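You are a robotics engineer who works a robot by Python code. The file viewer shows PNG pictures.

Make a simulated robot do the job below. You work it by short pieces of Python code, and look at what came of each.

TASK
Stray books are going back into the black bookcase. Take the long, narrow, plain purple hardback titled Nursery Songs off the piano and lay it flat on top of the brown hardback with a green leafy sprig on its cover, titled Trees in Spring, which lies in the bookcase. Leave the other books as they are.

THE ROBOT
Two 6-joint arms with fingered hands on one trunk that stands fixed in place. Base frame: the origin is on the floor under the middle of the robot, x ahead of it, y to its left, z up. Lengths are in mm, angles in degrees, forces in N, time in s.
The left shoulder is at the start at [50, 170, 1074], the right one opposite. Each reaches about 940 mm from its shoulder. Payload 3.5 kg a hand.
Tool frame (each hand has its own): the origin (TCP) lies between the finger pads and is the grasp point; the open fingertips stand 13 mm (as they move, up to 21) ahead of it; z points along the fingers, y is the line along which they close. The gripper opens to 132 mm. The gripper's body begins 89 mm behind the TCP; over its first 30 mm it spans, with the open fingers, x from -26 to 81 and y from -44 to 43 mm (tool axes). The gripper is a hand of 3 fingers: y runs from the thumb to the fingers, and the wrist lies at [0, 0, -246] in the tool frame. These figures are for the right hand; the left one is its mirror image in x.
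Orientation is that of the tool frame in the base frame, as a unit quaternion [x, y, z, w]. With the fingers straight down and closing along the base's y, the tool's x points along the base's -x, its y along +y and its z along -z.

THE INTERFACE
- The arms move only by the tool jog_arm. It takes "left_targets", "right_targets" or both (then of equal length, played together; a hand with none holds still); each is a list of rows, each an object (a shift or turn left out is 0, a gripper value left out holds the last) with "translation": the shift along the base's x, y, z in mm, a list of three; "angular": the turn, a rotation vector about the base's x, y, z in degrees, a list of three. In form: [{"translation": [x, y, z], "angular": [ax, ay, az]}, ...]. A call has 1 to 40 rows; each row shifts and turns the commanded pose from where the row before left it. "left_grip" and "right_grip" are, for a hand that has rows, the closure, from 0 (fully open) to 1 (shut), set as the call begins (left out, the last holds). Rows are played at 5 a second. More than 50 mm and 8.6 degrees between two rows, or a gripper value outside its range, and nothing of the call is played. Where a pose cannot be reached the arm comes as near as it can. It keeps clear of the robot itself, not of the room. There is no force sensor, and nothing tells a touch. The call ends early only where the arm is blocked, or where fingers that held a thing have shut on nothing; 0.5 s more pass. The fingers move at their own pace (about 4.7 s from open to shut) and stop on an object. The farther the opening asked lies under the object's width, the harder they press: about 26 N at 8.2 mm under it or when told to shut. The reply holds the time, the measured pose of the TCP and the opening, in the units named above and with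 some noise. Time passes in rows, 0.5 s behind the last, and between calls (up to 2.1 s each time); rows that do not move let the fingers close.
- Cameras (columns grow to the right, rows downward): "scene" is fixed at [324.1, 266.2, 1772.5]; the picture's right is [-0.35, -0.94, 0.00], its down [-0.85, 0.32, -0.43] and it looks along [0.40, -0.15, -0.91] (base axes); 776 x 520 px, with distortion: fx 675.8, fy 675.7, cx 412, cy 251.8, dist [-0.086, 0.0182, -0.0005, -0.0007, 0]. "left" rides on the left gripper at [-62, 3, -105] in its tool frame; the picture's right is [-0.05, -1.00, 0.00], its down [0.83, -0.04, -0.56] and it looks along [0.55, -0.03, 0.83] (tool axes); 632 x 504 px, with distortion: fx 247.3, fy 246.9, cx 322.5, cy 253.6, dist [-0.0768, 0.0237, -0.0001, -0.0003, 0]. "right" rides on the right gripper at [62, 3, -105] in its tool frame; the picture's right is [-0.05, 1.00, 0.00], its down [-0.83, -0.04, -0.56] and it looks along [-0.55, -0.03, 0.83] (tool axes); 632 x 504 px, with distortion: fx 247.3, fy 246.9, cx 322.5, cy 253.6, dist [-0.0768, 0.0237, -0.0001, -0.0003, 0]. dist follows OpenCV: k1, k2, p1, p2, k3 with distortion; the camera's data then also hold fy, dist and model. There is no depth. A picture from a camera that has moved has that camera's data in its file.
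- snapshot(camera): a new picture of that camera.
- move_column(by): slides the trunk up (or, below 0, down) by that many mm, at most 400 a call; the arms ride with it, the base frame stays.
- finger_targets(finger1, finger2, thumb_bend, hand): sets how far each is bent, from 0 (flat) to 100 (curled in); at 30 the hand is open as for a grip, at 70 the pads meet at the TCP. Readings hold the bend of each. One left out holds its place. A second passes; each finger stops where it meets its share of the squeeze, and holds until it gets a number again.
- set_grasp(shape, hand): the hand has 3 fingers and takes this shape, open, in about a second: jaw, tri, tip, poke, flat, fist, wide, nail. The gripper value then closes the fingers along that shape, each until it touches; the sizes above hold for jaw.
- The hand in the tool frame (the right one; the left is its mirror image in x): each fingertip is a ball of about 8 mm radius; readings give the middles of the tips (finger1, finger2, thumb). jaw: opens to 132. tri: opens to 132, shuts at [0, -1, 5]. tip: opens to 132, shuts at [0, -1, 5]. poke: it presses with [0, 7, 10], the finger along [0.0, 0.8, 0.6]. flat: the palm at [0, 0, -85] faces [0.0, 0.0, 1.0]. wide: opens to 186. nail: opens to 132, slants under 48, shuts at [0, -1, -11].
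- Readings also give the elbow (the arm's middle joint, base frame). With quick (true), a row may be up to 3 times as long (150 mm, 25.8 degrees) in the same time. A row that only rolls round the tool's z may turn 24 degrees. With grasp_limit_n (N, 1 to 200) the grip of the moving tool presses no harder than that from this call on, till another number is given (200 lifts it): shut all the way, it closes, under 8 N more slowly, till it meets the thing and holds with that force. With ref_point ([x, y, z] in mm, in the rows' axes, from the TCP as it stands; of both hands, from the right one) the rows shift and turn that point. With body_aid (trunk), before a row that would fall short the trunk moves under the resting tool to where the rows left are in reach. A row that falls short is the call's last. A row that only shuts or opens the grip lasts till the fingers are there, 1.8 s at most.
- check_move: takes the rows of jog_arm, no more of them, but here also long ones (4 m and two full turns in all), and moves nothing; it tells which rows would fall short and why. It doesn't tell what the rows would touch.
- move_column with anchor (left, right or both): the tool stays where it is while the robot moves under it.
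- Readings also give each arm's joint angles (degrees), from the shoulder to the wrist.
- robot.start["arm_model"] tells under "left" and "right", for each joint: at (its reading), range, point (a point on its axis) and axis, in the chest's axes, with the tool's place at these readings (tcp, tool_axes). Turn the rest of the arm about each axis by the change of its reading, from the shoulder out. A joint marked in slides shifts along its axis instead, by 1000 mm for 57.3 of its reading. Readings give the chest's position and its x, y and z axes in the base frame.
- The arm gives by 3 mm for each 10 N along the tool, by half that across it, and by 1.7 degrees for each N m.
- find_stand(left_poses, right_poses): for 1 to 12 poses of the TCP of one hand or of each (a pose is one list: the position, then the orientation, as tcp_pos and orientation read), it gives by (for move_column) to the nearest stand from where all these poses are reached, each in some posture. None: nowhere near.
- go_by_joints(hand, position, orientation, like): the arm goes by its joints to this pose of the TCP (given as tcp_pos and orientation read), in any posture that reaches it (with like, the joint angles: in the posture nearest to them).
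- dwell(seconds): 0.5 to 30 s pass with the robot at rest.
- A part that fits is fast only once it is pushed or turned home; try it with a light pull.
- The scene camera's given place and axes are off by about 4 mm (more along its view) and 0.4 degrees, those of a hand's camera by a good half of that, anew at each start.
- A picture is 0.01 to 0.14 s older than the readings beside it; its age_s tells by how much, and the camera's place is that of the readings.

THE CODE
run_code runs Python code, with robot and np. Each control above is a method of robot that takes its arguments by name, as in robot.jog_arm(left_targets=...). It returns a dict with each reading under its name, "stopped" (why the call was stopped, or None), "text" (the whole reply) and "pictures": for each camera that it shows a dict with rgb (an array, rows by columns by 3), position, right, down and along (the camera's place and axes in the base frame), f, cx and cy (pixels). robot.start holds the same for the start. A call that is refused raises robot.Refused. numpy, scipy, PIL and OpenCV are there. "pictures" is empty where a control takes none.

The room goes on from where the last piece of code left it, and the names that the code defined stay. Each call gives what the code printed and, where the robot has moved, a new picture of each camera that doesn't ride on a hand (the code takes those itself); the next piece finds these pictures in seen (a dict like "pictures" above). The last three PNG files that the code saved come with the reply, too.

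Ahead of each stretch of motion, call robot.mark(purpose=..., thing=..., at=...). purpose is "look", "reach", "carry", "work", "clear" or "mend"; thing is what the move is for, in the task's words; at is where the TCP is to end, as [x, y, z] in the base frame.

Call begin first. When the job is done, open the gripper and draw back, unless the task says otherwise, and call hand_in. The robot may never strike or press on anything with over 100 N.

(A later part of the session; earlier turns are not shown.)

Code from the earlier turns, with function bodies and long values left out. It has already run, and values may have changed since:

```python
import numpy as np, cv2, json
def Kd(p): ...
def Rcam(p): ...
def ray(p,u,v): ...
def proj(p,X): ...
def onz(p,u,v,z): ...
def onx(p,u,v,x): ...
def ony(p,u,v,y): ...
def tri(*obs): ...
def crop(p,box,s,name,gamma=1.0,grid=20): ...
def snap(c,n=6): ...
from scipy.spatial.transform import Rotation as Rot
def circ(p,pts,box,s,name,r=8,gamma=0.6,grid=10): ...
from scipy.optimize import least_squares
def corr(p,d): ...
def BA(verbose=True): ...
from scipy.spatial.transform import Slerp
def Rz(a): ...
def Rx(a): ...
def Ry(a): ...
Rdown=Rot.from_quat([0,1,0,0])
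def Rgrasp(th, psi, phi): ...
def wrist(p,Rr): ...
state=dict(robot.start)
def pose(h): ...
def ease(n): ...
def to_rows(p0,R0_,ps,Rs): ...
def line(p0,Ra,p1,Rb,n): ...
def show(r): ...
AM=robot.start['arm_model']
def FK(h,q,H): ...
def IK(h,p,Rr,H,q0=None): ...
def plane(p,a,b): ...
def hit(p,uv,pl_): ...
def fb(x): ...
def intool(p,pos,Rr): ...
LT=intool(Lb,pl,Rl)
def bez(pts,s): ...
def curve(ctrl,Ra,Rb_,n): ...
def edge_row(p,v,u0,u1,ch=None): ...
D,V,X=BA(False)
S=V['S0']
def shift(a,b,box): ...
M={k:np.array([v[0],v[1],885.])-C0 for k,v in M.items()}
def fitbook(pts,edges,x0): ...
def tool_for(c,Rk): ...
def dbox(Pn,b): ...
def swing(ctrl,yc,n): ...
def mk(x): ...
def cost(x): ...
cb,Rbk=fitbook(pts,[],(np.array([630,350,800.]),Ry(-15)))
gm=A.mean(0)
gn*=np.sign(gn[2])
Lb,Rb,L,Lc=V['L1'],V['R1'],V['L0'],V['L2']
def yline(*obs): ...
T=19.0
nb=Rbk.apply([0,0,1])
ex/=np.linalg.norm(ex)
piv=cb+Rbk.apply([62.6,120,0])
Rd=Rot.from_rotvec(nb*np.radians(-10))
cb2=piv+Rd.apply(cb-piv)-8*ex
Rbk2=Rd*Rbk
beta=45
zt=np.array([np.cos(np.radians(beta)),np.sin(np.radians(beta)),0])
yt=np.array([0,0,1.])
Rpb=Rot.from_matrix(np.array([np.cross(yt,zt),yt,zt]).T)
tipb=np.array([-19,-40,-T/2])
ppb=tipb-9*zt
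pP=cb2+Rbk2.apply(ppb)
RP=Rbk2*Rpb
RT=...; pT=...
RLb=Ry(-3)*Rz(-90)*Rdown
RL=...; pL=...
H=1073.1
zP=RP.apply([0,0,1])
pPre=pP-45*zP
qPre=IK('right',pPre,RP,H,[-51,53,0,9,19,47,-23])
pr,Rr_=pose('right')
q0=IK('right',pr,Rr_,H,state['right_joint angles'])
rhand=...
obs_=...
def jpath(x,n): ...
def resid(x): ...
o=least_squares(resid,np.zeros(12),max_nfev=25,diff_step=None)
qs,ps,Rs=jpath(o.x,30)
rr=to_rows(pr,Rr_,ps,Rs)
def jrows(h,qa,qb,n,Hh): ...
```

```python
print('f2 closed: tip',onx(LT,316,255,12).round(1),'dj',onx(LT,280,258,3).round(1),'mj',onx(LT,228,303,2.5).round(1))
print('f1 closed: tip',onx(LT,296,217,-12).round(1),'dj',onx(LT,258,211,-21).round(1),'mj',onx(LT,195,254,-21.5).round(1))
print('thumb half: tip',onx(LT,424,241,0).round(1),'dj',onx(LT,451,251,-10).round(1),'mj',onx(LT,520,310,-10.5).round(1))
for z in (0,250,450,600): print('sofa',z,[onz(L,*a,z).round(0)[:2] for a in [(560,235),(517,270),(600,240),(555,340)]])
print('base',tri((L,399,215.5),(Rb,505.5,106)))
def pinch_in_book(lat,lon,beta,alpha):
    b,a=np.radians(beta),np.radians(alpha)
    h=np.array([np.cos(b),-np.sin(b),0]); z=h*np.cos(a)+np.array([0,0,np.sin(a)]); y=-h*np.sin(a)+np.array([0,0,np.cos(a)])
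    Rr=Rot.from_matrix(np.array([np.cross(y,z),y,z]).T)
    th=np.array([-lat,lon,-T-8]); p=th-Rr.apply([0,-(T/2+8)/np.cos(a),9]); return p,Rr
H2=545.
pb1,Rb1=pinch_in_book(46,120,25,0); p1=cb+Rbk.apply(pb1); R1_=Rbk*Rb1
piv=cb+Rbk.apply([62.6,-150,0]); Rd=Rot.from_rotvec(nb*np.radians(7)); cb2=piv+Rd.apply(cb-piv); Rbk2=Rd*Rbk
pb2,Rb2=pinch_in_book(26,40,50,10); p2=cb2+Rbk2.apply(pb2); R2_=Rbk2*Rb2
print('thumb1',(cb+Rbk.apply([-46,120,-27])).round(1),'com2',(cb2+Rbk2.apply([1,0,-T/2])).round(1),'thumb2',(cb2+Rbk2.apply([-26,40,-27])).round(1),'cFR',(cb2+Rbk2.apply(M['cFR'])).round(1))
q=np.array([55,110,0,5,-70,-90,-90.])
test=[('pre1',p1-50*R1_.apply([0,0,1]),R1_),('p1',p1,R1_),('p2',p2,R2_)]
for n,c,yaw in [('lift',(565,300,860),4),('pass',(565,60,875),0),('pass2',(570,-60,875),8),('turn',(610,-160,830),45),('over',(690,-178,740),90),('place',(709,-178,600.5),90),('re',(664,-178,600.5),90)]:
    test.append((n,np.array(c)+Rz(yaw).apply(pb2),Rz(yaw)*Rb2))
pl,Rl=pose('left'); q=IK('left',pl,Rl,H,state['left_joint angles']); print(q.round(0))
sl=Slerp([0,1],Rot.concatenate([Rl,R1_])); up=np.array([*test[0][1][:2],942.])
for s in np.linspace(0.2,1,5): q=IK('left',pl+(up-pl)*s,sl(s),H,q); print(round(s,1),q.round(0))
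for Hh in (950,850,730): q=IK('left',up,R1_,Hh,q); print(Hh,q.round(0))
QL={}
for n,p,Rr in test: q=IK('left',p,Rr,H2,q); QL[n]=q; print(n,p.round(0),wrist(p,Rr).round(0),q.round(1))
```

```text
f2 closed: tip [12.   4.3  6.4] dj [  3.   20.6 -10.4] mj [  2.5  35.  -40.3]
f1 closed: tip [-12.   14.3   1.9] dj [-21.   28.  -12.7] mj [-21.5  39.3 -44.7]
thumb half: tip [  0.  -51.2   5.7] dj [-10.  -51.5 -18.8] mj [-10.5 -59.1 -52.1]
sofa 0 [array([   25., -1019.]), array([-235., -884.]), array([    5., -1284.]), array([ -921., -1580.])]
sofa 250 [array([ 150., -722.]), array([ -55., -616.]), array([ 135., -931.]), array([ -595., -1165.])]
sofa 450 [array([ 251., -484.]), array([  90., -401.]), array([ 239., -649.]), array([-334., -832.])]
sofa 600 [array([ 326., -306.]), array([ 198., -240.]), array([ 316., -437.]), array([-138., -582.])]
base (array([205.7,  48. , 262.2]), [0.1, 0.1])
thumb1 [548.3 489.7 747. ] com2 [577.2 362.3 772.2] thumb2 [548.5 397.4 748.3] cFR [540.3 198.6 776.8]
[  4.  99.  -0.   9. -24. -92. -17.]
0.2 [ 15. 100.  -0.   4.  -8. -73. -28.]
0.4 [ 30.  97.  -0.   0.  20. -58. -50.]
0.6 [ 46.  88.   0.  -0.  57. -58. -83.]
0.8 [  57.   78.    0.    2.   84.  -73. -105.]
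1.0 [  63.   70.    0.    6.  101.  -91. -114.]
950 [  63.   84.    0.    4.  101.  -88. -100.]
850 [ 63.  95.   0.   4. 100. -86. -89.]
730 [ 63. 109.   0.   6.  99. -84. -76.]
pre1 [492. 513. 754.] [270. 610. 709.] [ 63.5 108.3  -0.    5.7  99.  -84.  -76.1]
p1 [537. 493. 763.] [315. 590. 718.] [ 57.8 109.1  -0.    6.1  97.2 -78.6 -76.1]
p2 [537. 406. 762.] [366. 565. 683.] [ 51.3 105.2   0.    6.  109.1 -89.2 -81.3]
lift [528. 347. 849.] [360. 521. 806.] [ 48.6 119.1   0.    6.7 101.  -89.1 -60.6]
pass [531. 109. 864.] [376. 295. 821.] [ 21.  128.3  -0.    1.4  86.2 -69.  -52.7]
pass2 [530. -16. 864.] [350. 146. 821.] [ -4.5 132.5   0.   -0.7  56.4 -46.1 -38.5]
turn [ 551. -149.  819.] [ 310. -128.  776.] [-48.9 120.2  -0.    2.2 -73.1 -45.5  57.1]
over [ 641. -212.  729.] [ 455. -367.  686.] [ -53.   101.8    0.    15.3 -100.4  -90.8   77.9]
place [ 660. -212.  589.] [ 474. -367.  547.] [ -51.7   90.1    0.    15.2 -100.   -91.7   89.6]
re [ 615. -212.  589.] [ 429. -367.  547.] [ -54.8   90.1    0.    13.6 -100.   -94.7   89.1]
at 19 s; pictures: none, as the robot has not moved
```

```python
H2=535.
ql0=IK('left',pl,Rl,H,state['left_joint angles'])
seq=[ql0]
for n,p,Rr in test: seq.append(IK('left',p+([12,0,0] if n=='pass2' else 0),Rr,H2,QL[n]))
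rl=[]
for a,b in zip(seq[:-1],seq[1:]): rl+=jrows('left',a,b,4,H)
for j1 in (62,70):
    qR=np.array([j1,120,0,6.6,0,-111,-151.])
    rr=jrows('right',q0,qR,4,H)+[{'translation':[0,0,0]}]*(len(rl)-4)
    print(j1,robot.check_move(left_targets=rl,right_targets=rr)['text'])
print(robot.find_stand(left_poses=[list(p)+list(Rr.as_quat()) for n,p,Rr in test if n in('pre1','p1','p2','lift','pass','turn','re')])['text'])
pR,RR,_=FK('right',qR,H2); print(pR)
print(robot.find_stand(left_poses=[list(p)+list(Rr.as_quat()) for n,p,Rr in test if n in('pre1','p1','p2','lift','pass','turn','re')],right_poses=[list(pR)+list(RR.as_quat())]*7)['text'])
```

```text
62 every row is in reach
left fingertips at the last pose, as now bent (base frame): [[627.0, -218.0, 1131.0], [612.0, -200.0, 1132.0], [622.0, -207.0, 1109.0]]
right fingertips at the last pose, as now bent (base frame): [[276.0, -540.0, 1081.0], [300.0, -541.0, 1083.0], [285.0, -688.0, 1104.0]]
70 every row is in reach
left fingertips at the last pose, as now bent (base frame): [[627.0, -218.0, 1131.0], [612.0, -200.0, 1132.0], [622.0, -207.0, 1109.0]]
right fingertips at the last pose, as now bent (base frame): [[222.0, -568.0, 1081.0], [246.0, -572.0, 1083.0], [210.0, -716.0, 1104.0]]
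by: None
[ 221.43439557 -642.06870934  560.01069283]
by: None
at 19 s; pictures: scene
```

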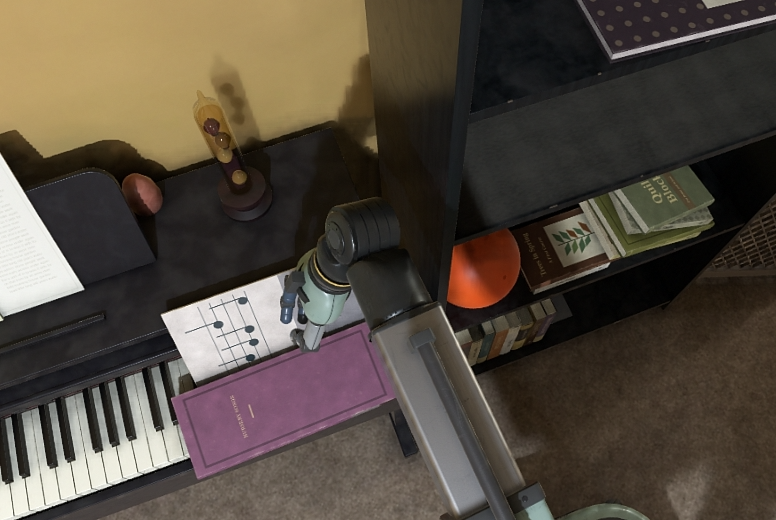

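```python
def fs(*pp): return robot.find_stand(left_poses=[list(p)+list(Rr.as_quat()) for p,Rr in pp])['text']
for n,p,Rr in test: print(n,fs((p,Rr)))
for z in (200,100,0,-50,-100,-150): print(z,fs(((450,330,z),Rdown)))
low=((450,330,0),Rdown)
for n,p,Rr in test: print(n,'with low',fs((p,Rr),low))
```

```text
pre1 by: -100.0
p1 by: -100.0
p2 by: -200.0
lift by: -100.0
pass by: -500.0
pass2 by: None
turn by: -500.0
over by: None
place by: None
re by: None
200 by: -400.0
100 by: -500.0
0 by: None
-50 by: None
-100 by: None
-150 by: None
pre1 with low by: None
p1 with low by: None
p2 with low by: None
lift with low by: None
pass with low by: None
pass2 with low by: None
turn with low by: None
over with low by: None
place with low by: None
re with low by: None
at 19 s; pictures: scene
```

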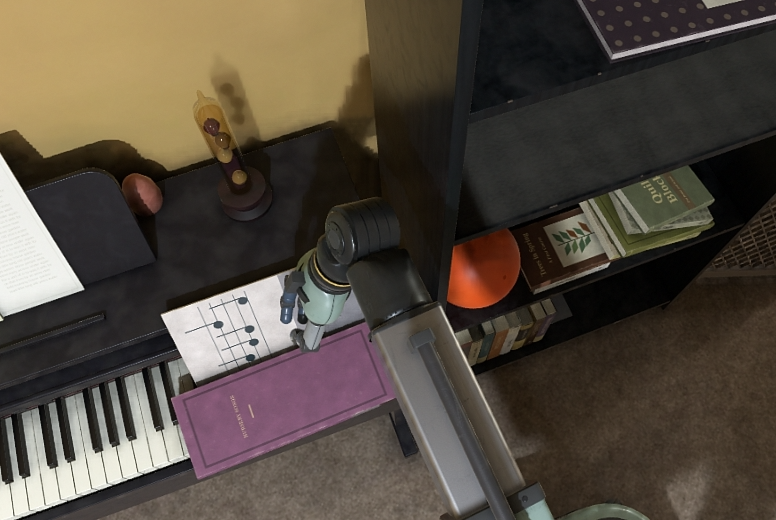

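```python
TD={n:(p,Rr) for n,p,Rr in test}
print(fs(*[TD[n] for n in ('pre1','p1','p2','lift','pass','turn')]))
qR=np.array([64,114,0,6.6,0,-104,-151.]); pR,RR,_=FK('right',qR,573)
print(robot.find_stand(left_poses=[list(TD[n][0]+d)+list(TD[n][1].as_quat()) for n,d in (('pass',0),('re',np.array([0,10,0])))],right_poses=[list(pR)+list(RR.as_quat())]*2)['text'])
H2=540.
pre1=p1-55*R1_.apply([0,0,1]); up=np.array([pre1[0],pre1[1],942.])
n=22; sl=Slerp([0,1],Rot.concatenate([Rl,R1_])); ss=ease(n)
ctrl=[pl,(605,450,942),up]
q=ql0.copy(); ps=[bez(ctrl,s) for s in ss]; Rs=[sl(min(1.,s)) for s in ss]
lh=np.array([(0,-30,13),(12,30,13),(-12,30,13),(-81,20,-89),(-81,-20,-89),(-81,0,-119),(20,55,-45),(-20,55,-45),(0,-55,-45),(0,0,-246)])
for p,Rr in zip(ps,Rs): q=IK('left',p,Rr,H,q); print(q.round(1),p.round(0),(p+Rr.apply(lh))[:,2].min().round(0))
rl=to_rows(pl,Rl,ps,Rs)
F=[FK('right',q0+(qR-q0)*s,H) for s in np.r_[0,ss]]; rr=to_rows(F[0][0],F[0][1],[f[0] for f in F[1:]],[f[1] for f in F[1:]])
print(max(np.linalg.norm(r['angular']) for r in rl),F[-1][0])
print(robot.check_move(left_targets=rl,right_targets=rr)['text'])
```

```text
by: -500.0
by: None
[  4.6  99.2   0.    9.1 -23.3 -90.9 -17.5] [643. 316. 942.] 926.0
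[  5.7  99.4   0.    8.6 -21.9 -88.9 -18.4] [642. 321. 942.] 927.0
[  7.5  99.7  -0.    7.7 -19.5 -85.5 -19.9] [639. 330. 942.] 927.0
[ 10.3  99.9  -0.    6.6 -15.8 -80.7 -22.5] [634. 343. 942.] 925.0
[ 13.7  99.9   0.    5.3 -10.8 -75.4 -26.1] [629. 357. 942.] 922.0
[ 17.5  99.6   0.    4.2  -4.9 -70.4 -30.5] [623. 371. 942.] 920.0
[ 21.4  98.9  -0.    3.2   1.9 -65.7 -35.9] [616. 384. 942.] 917.0
[ 25.6  97.9   0.    2.4   9.9 -61.6 -42.4] [609. 397. 942.] 915.0
[ 29.9  96.5   0.    1.7  18.8 -58.4 -50. ] [602. 409. 942.] 914.0
[ 34.2  94.7  -0.    1.3  28.7 -56.4 -58.4] [594. 421. 942.] 912.0
[ 38.5  92.6   0.    1.   38.9 -55.8 -67.4] [585. 432. 942.] 911.0
[ 42.6  90.3  -0.    0.9  49.1 -56.6 -76.3] [576. 443. 942.] 910.0
[ 46.5  87.7   0.    1.1  58.7 -58.7 -84.5] [567. 454. 942.] 910.0
[ 50.1  85.1  -0.    1.4  67.2 -62.  -91.8] [557. 464. 942.] 909.0
[ 53.3  82.4  -0.    1.9  74.7 -66.1 -97.9] [547. 473. 942.] 903.0
[  56.2   79.7    0.     2.5   81.2  -70.7 -102.9] [536. 483. 942.] 897.0
[  58.7   77.2    0.     3.3   86.8  -75.7 -106.8] [524. 491. 942.] 892.0
[  60.8   74.7   -0.     4.1   91.8  -80.9 -109.8] [513. 500. 942.] 888.0
[  62.4   72.7    0.     4.9   95.8  -85.5 -111.8] [502. 507. 942.] 884.0
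[  63.3   71.3    0.     5.4   98.5  -88.7 -112.8] [494. 511. 942.] 882.0
[  63.9   70.5   -0.     5.8  100.   -90.7 -113.3] [489. 514. 942.] 880.0
[  64.    70.3   -0.     5.9  100.6  -91.3 -113.5] [487. 515. 942.] 880.0
5.8300847237367535 [ 282.83356095 -648.20189823 1048.91462979]
every row is in reach
left fingertips at the last pose, as now bent (base frame): [[488.0, 502.0, 945.0], [497.0, 524.0, 948.0], [496.0, 513.0, 924.0]]
right fingertips at the last pose, as now bent (base frame): [[276.0, -575.0, 1031.0], [300.0, -576.0, 1033.0], [279.0, -722.0, 1056.0]]
at 19 s; pictures: scene
```

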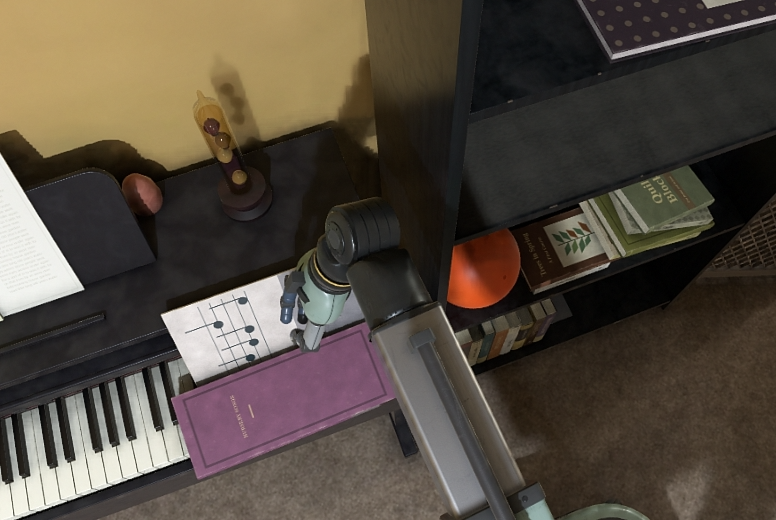

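```python
robot.mark(purpose='mend',thing='purple hardback Nursery Songs, fallen onto the piano keys',at=[float(a) for a in p1.round(0)])
r=robot.jog_arm(left_targets=rl,right_targets=rr,left_grip=0.73); show(r)
L8=snap('left',4); R8=snap('right',3); S8=snap('scene',4)
crop(L8,(0,0,632,504),2,'a.png',0.7,20); crop(R8,(0,0,632,504),2,'b.png',0.7,20)
print([ (n,fs(TD[n],TD['pass'])) for n in ('over','place','re')])
```

```text
clock: 24.6
left_tcp_pos: [486.6, 513.6, 942.1]
left_orientation: [0.547, 0.332, 0.444, 0.628]
left_width: 35.4
left_shape: jaw
left_bend: [59.0, 59.0, 59.0]
left_fingertips: [[-11.9, 26.2, 5.5], [12.1, 26.3, 5.3], [0.5, -27.0, 4.1]]
left_joint angles: [64.0, 70.3, 0.0, 5.9, 100.7, -91.1, -113.6]
left_elbow: [224.3, 527.8, 930.0]
right_tcp_pos: [282.5, -647.7, 1047.6]
right_orientation: [0.024, 0.996, -0.078, 0.042]
right_width: 132.1
right_shape: jaw
right_bend: [30.0, 30.0, 30.0]
right_fingertips: [[12.4, 74.0, 4.3], [-12.6, 74.1, 4.9], [-0.3, -74.4, 3.2]]
right_joint angles: [64.0, 114.1, 0.0, 6.5, 0.1, -103.9, -151.1]
right_elbow: [224.7, -524.8, 1253.9]
left joints allow a turn about the tool's z of: [50.0, -280.0]
right joints allow a turn about the tool's z of: [320.0, -20.0]
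trunk travel left (down, up): [-559.0, 151.0]
chest position: [-0.8, -0.0, 1072.8]
chest axes: [[1.0, 0.0, 0.0004], [0.0, 1.0, 0.0], [-0.0004, 0.0, 1.0]]
[('over', 'by: None'), ('place', 'by: None'), ('re', 'by: -500.0')]
at 25 s; pictures: scene, a.png, b.png
```

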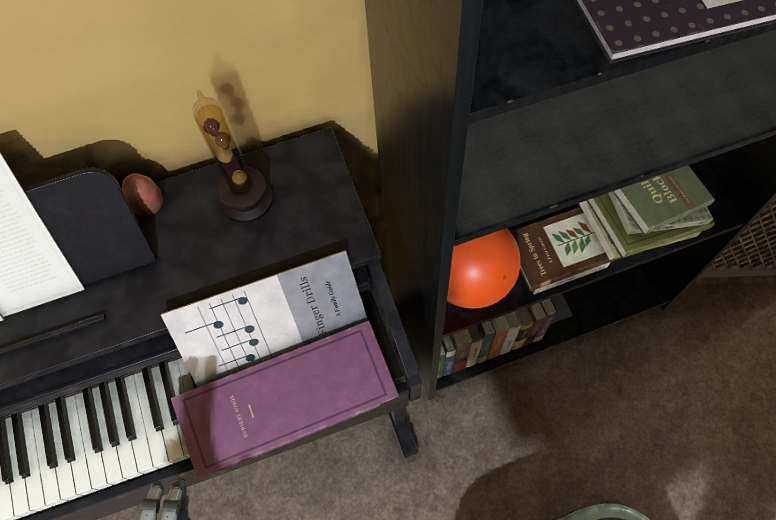

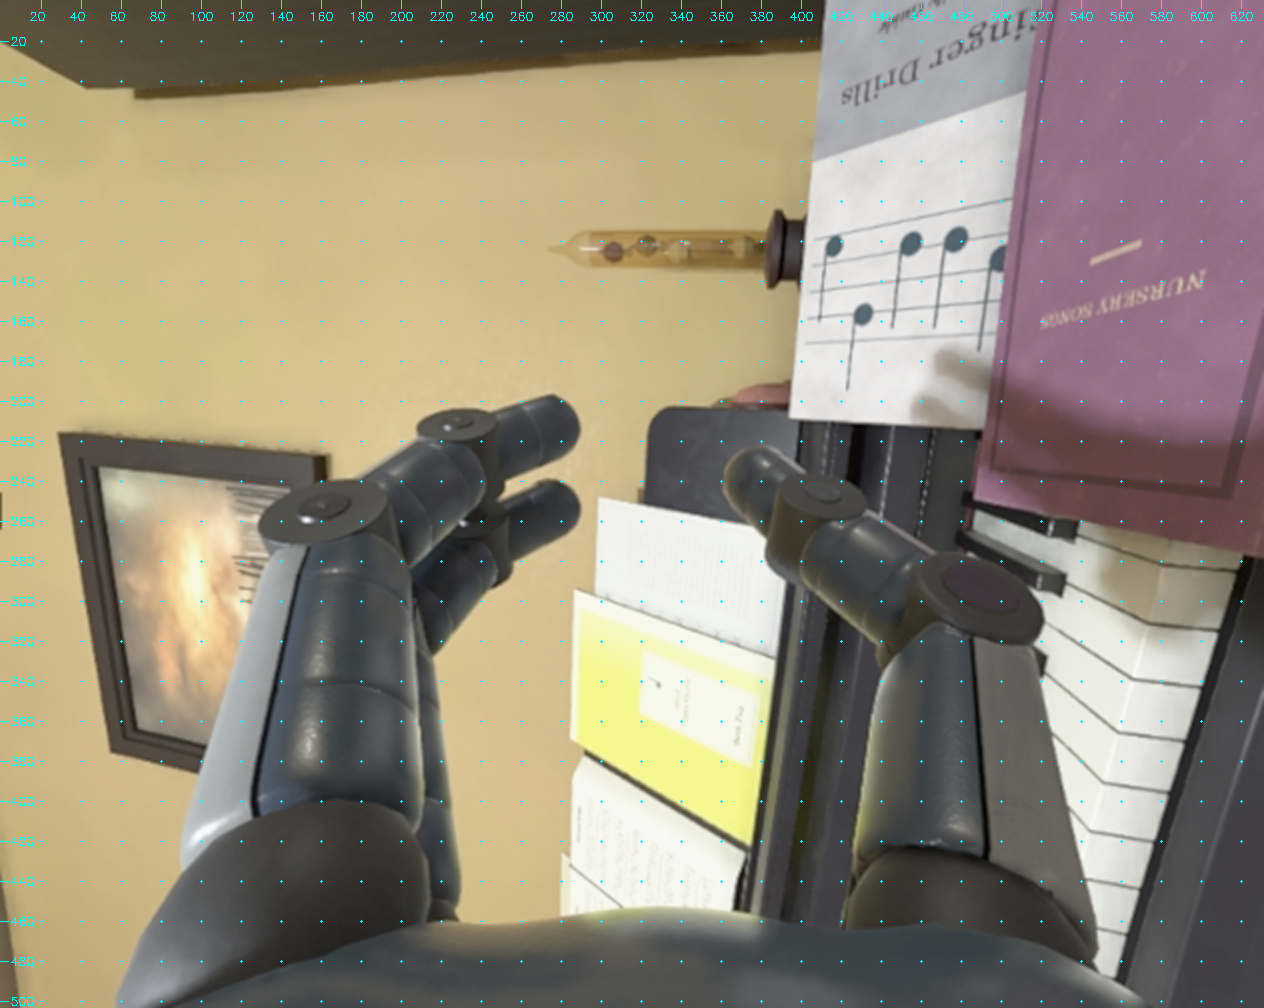

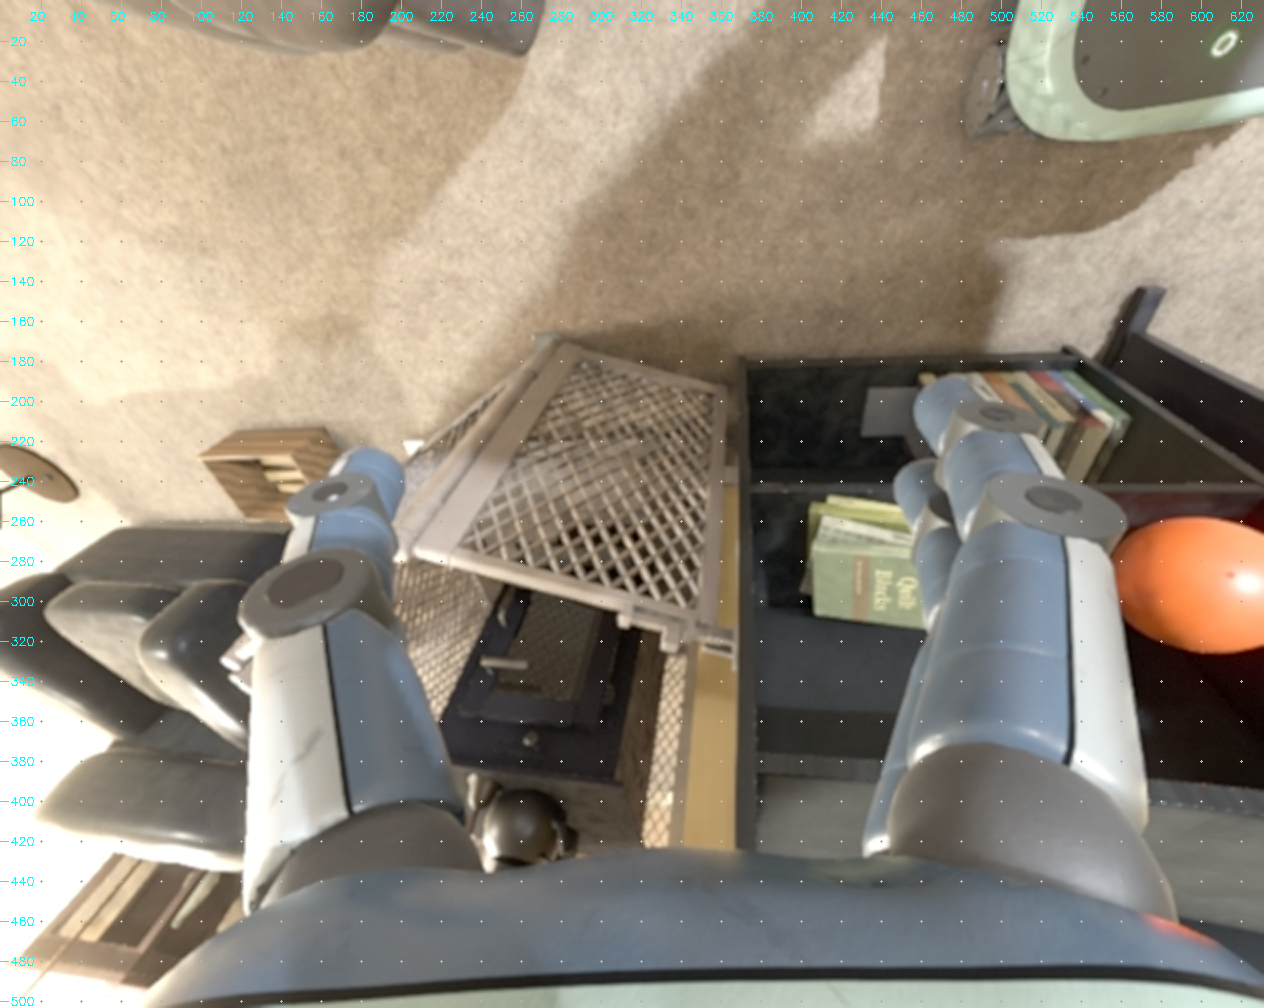

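```python
cu=tri((L,560,235),(corr(R8,D['right']),262,28)); print('cushion corner',cu)
if cu[0][2]<350:
    r=robot.move_column(by=-345,anchor='left'); show(r)
    dz=pre1[2]-state['left_tcp_pos'][2]; print('dz',dz)
    if r['stopped'] is None and state['left_tcp_pos'][0]<500 and -dz<-state['trunk travel left (down, up)'][0]:
        r=robot.move_column(by=float(dz)); show(r)
    L9=snap('left',4); crop(L9,(0,0,632,504),2,'a.png',0.7,20)
```

```text
cushion corner (array([  57.6, -991.9,   29.7]), [19.8, 19.8])
clock: 30.6
left_tcp_pos: [487.1, 515.4, 941.8]
left_orientation: [0.547, 0.333, 0.443, 0.628]
left_width: 35.4
left_shape: jaw
left_bend: [59.0, 59.0, 59.0]
left_fingertips: [[-11.9, 26.2, 5.5], [12.1, 26.3, 5.3], [0.5, -27.0, 4.1]]
left_joint angles: [63.8, 108.9, 0.0, 5.7, 99.0, -84.2, -75.6]
left_elbow: [228.0, 525.6, 867.1]
right_tcp_pos: [282.3, -648.2, 704.6]
right_orientation: [0.024, 0.996, -0.078, 0.042]
right_width: 132.1
right_shape: jaw
right_bend: [30.0, 30.0, 30.0]
right_fingertips: [[12.4, 74.0, 4.3], [-12.6, 74.1, 4.9], [-0.3, -74.4, 3.2]]
right_joint angles: [64.1, 114.0, 0.0, 6.5, 0.1, -103.8, -151.2]
right_elbow: [223.1, -528.6, 906.9]
trunk travel left (down, up): [-214.0, 496.0]
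chest position: [-0.5, -0.7, 731.1]
chest axes: [[1.0, 0.0, 0.0004], [0.0, 1.0, 0.0], [-0.0004, 0.0, 1.0]]
dz -189.13903465869453
clock: 33.7
left_tcp_pos: [488.1, 515.5, 754.0]
left_orientation: [0.546, 0.333, 0.443, 0.628]
left_width: 35.4
left_shape: jaw
left_bend: [59.0, 59.0, 59.0]
left_fingertips: [[-11.9, 26.2, 5.5], [12.1, 26.3, 5.3], [0.5, -27.0, 4.1]]
left_joint angles: [63.8, 109.1, 0.0, 5.8, 99.0, -84.1, -75.4]
left_elbow: [222.5, 526.3, 677.7]
right_tcp_pos: [283.0, -647.6, 515.9]
right_orientation: [0.024, 0.996, -0.078, 0.042]
right_width: 132.1
right_shape: jaw
right_bend: [30.0, 30.0, 30.0]
right_fingertips: [[12.4, 74.0, 4.3], [-12.6, 74.1, 4.9], [-0.3, -74.4, 3.2]]
right_joint angles: [64.1, 114.1, 0.0, 6.6, 0.1, -103.9, -151.2]
right_elbow: [222.6, -526.3, 716.8]
trunk travel left (down, up): [-25.0, 685.0]
chest position: [-1.1, -0.2, 538.7]
chest axes: [[1.0, 0.0, 0.0004], [0.0, 1.0, 0.0], [-0.0004, 0.0, 1.0]]
at 34 s; pictures: scene, a.png
```

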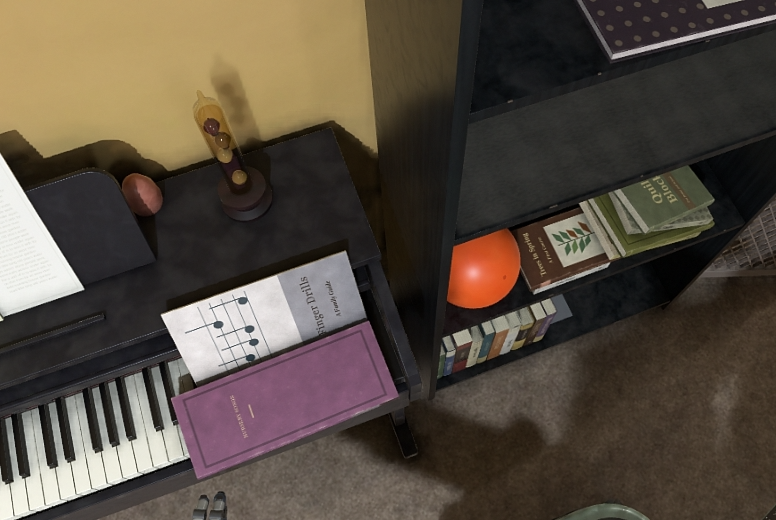

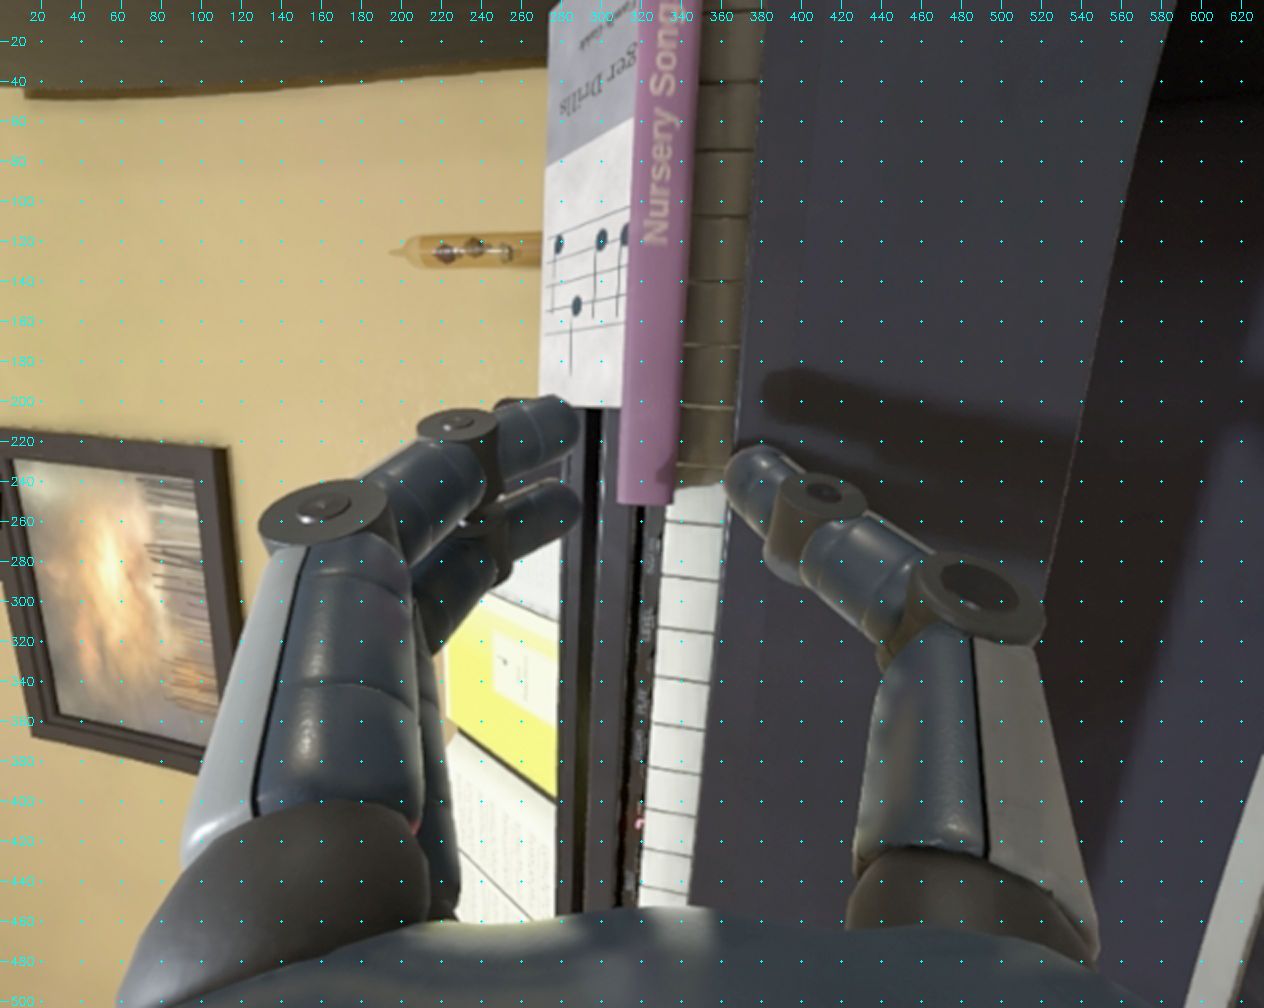

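```python
Lg=corr(L9,D['left']); Lh=corr(L8,D['left'])
def onbookx(p,u,v,xb,c=None,Rk=None):
    c=cb if c is None else c; Rk=Rbk if Rk is None else Rk
    o,w=ray(p,u,v); o=Rk.inv().apply(o-c); w=Rk.inv().apply(w); return o+w*(xb-o[0])/w[0]
for v,a,b in [(20,318,349),(130,313,343),(190,310,340),(245,308,336)]:
    ua,ub=edge_row(L9,v,a-5,a+5),edge_row(L9,v,b-4,b+6); print(v,round(ua,1),round(ub,1),onbookx(Lg,ua,v,-58).round(1),onbookx(Lg,ub,v,-58).round(1))
print('slip',yline((S,405,390.3),(S,345,413),(S,189,468.5),(Lb,435,0),(Lb,415.5,100),(Lg,380,40),(Lg,369,190)))
print('check from above',proj(Lh,cb+Rbk.apply([M[k] for k in ('bar1','bar2','fFL','fBL')])).round(1),'seen (544,130.5) (570,121) (614,247) (495,233)')
pl,Rl=pose('left'); print('tips in book',Rbk.inv().apply(pl+Rl.apply(state['left_fingertips'])-cb).round(1))
print('thumb',onx(LT,379,240,0).round(1),onx(LT,411,247,-10).round(1),onx(LT,488,298,-10.5).round(1),'f1',onx(LT,272,213,-12).round(1),'f2',onx(LT,275,254,12).round(1))
crop(L9,(220,180,440,300),6,'a.png',0.6,10)
```

```text
20 316.3 349.1 [-58.   14.    2.2] [-58.   12.7 -18. ]
130 313.3 343.2 [-58.   80.1   1.3] [-58.   79.1 -17.8]
190 310.7 338.0 [-58.  118.    1.4] [-58.  117.1 -16.4]
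245 308.2 336.9 [-58.  154.3   1.7] [-58.  153.4 -17.6]
slip (array([552. , 735.6]), array([ 0.1, -0.6,  1.2,  0.1, -0.8,  0.1, -0.5]))
check from above [[544.6 131.3]
 [570.2 122.1]
 [612.2 247.2]
 [494.8 234.1]] seen (544,130.5) (570,121) (614,247) (495,233)
tips in book [[-103.   134.2   17.8]
 [ -93.2  156.1   18. ]
 [ -99.   146.1  -35.3]]
thumb [  0.  -27.3   4.6] [-10.  -34.9 -17.1] [-10.5 -51.4 -47.1] f1 [-12.   26.    5.2] f2 [12.  26.1  5.7]
at 34 s; pictures: a.png
```

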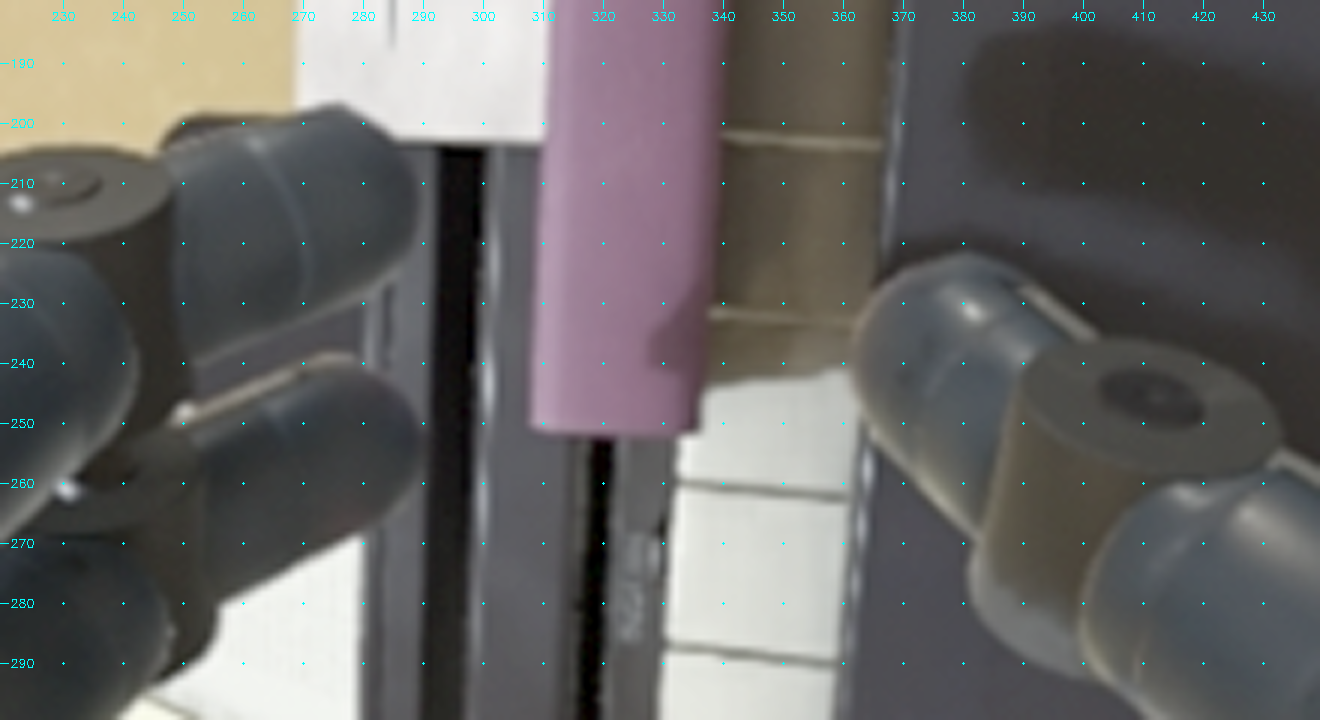

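```python
cb=cb+Rbk.apply([0,0,1.2]); H2=539.5
def pinch_in_book(lat,lon,beta,alpha):
    b,a=np.radians(beta),np.radians(alpha)
    h=np.array([np.cos(b),-np.sin(b),0]); z=h*np.cos(a)+np.array([0,0,np.sin(a)]); y=-h*np.sin(a)+np.array([0,0,np.cos(a)])
    Rr=Rot.from_matrix(np.array([np.cross(y,z),y,z]).T)
    th=np.array([-lat,lon,-T-8.3]); p=th-Rr.apply([0,-(T/2+8.3)/np.cos(a)-0.3,4.3]); return p,Rr
pb1,Rb1=pinch_in_book(45.5,120,25,0); p1=cb+Rbk.apply(pb1); R1_=Rbk*Rb1
print(p1,(p1+R1_.apply([0,-22.3,4.3])))
rows=line(pl,Rl,p1,R1_,7)
r=robot.jog_arm(left_targets=rows,left_grip=0.80); show(r)
L10=snap('left',4); crop(L10,(160,100,480,380),4,'a.png',0.6,20)
pl,Rl=pose('left'); print('tips in book',Rbk.inv().apply(pl+Rl.apply(state['left_fingertips'])-cb).round(1))
```

```text
[541.33508877 491.64060874 764.99654164] [549.46400021 489.65475225 743.88357944]
clock: 35.7
left_tcp_pos: [542.1, 490.1, 764.3]
left_orientation: [0.547, 0.333, 0.443, 0.628]
left_width: 25.9
left_shape: jaw
left_bend: [62.0, 62.0, 62.0]
left_fingertips: [[-11.1, 21.0, 4.7], [12.6, 21.1, 4.7], [0.2, -21.4, 3.9]]
left_joint angles: [57.2, 110.0, 0.0, 6.2, 96.8, -77.8, -75.4]
left_elbow: [268.0, 507.7, 686.8]
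right_tcp_pos: [283.0, -647.9, 515.6]
right_orientation: [0.024, 0.996, -0.078, 0.042]
right_width: 132.1
right_shape: jaw
right_bend: [30.0, 30.0, 30.0]
right_fingertips: [[12.4, 74.0, 4.3], [-12.6, 74.1, 4.9], [-0.3, -74.4, 3.2]]
right_joint angles: [64.1, 114.1, 0.0, 6.5, 0.1, -103.9, -151.2]
right_elbow: [222.6, -526.3, 716.8]
left joints allow a turn about the tool's z of: [90.0, -240.0]
trunk travel left (down, up): [-25.0, 685.0]
chest position: [-1.2, -0.3, 538.6]
chest axes: [[1.0, 0.0, 0.0005], [0.0, 1.0, 0.0001], [-0.0005, -0.0001, 1.0]]
tips in book [[-49.3 108.2  10.9]
 [-39.3 129.7  11.1]
 [-45.2 118.9 -31.4]]
at 36 s; pictures: scene, a.png
```

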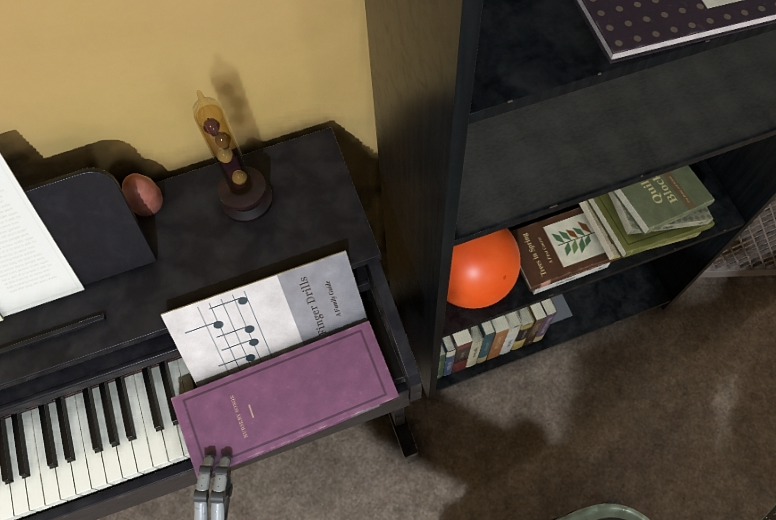

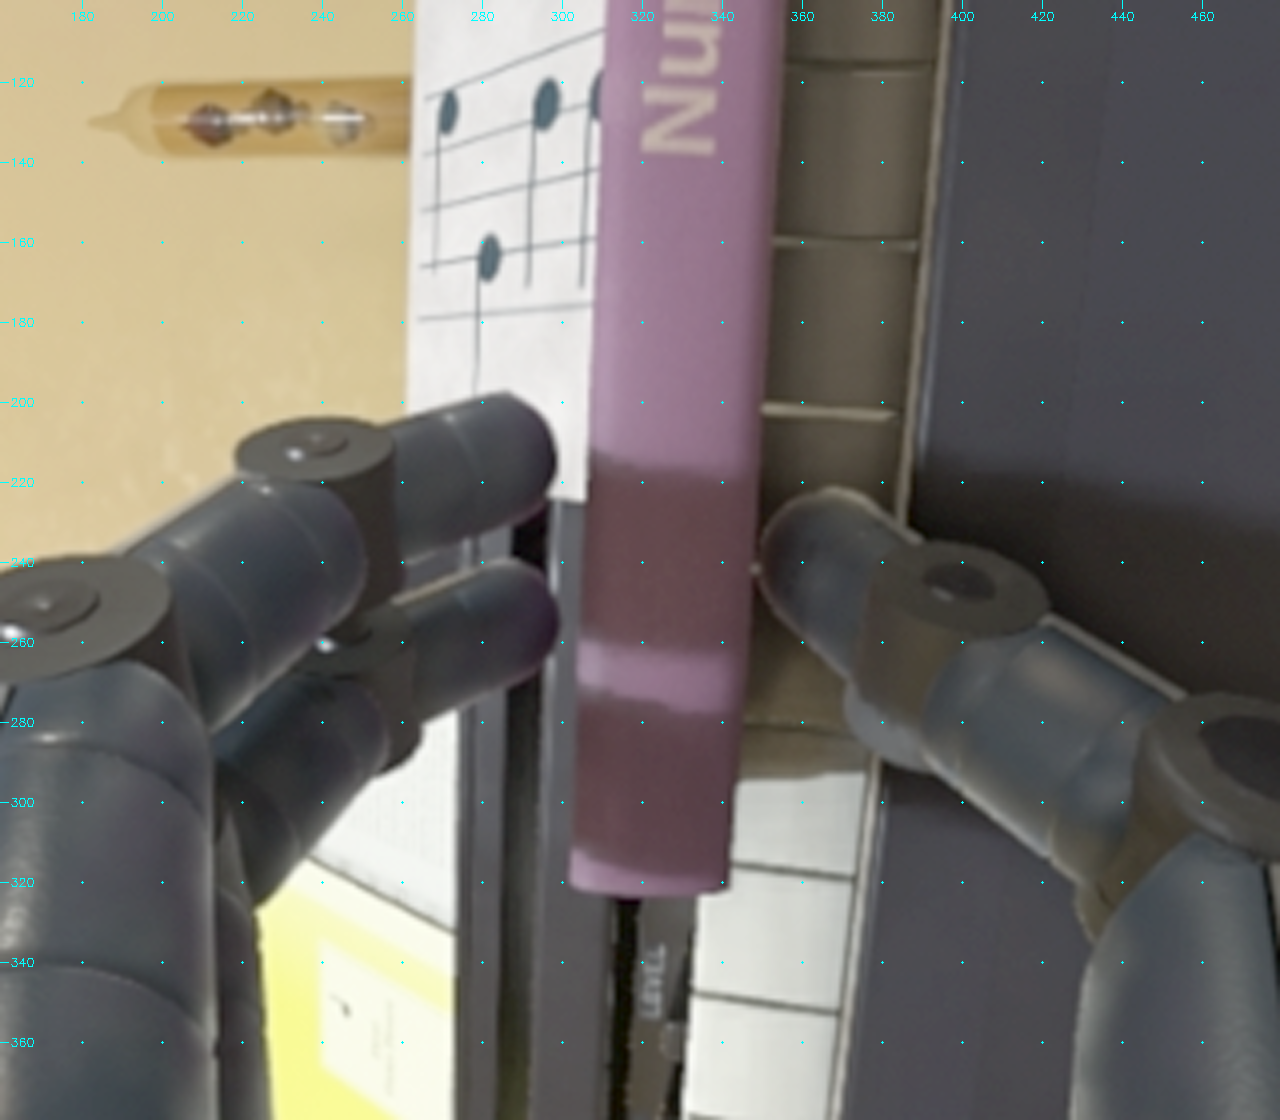

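```python
Z={'translation':[0,0,0]}
r=robot.jog_arm(left_targets=[Z]*2,left_grip=1.0,grasp_limit_n=15); print(r['left_width'],r['left_fingertips'],r['stopped'])
piv=cb+Rbk.apply([62.6,-150,0]); nb=Rbk.apply([0,0,1])
Rds=[Rot.from_rotvec(nb*np.radians(7*s)) for s in ease(7)]
rows=to_rows(p1,R1_,[piv+a.apply(p1-piv) for a in Rds],[a*R1_ for a in Rds])
if 14<r['left_width']<23:
    r=robot.jog_arm(left_targets=rows)
show(r)
L11=snap('left',4); S11=snap('scene',4); crop(L11,(0,0,632,504),2,'a.png',0.6,20); crop(S11,(150,290,430,515),5,'b.png',0.6,20)
```

```text
15.5 [[-11.9, 15.7, 5.7], [11.6, 14.3, 4.6], [0.7, -16.2, 3.8]] None
clock: 39.0
left_tcp_pos: [510.4, 473.5, 758.4]
left_orientation: [0.519, 0.371, 0.473, 0.608]
left_width: 15.6
left_shape: jaw
left_bend: [66.0, 66.0, 65.0]
left_fingertips: [[-11.9, 15.7, 5.7], [11.6, 14.3, 4.6], [0.7, -16.2, 3.8]]
left_joint angles: [58.5, 111.6, 0.0, 2.9, 94.8, -72.3, -72.8]
left_elbow: [229.5, 462.9, 675.8]
right_tcp_pos: [283.1, -647.8, 515.6]
right_orientation: [0.024, 0.996, -0.078, 0.042]
right_width: 132.1
right_shape: jaw
right_bend: [30.0, 30.0, 30.0]
right_fingertips: [[12.4, 74.0, 4.3], [-12.6, 74.1, 4.9], [-0.3, -74.4, 3.2]]
right_joint angles: [64.0, 114.1, 0.0, 6.5, 0.1, -103.9, -151.2]
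right_elbow: [222.6, -526.3, 716.8]
left joints allow a turn about the tool's z of: [100.0, -240.0]
trunk travel left (down, up): [-25.0, 685.0]
chest position: [-1.1, -0.2, 538.6]
chest axes: [[1.0, 0.0, 0.0004], [0.0, 1.0, 0.0], [-0.0004, 0.0, 1.0]]
at 39 s; pictures: scene, a.png, b.png
```

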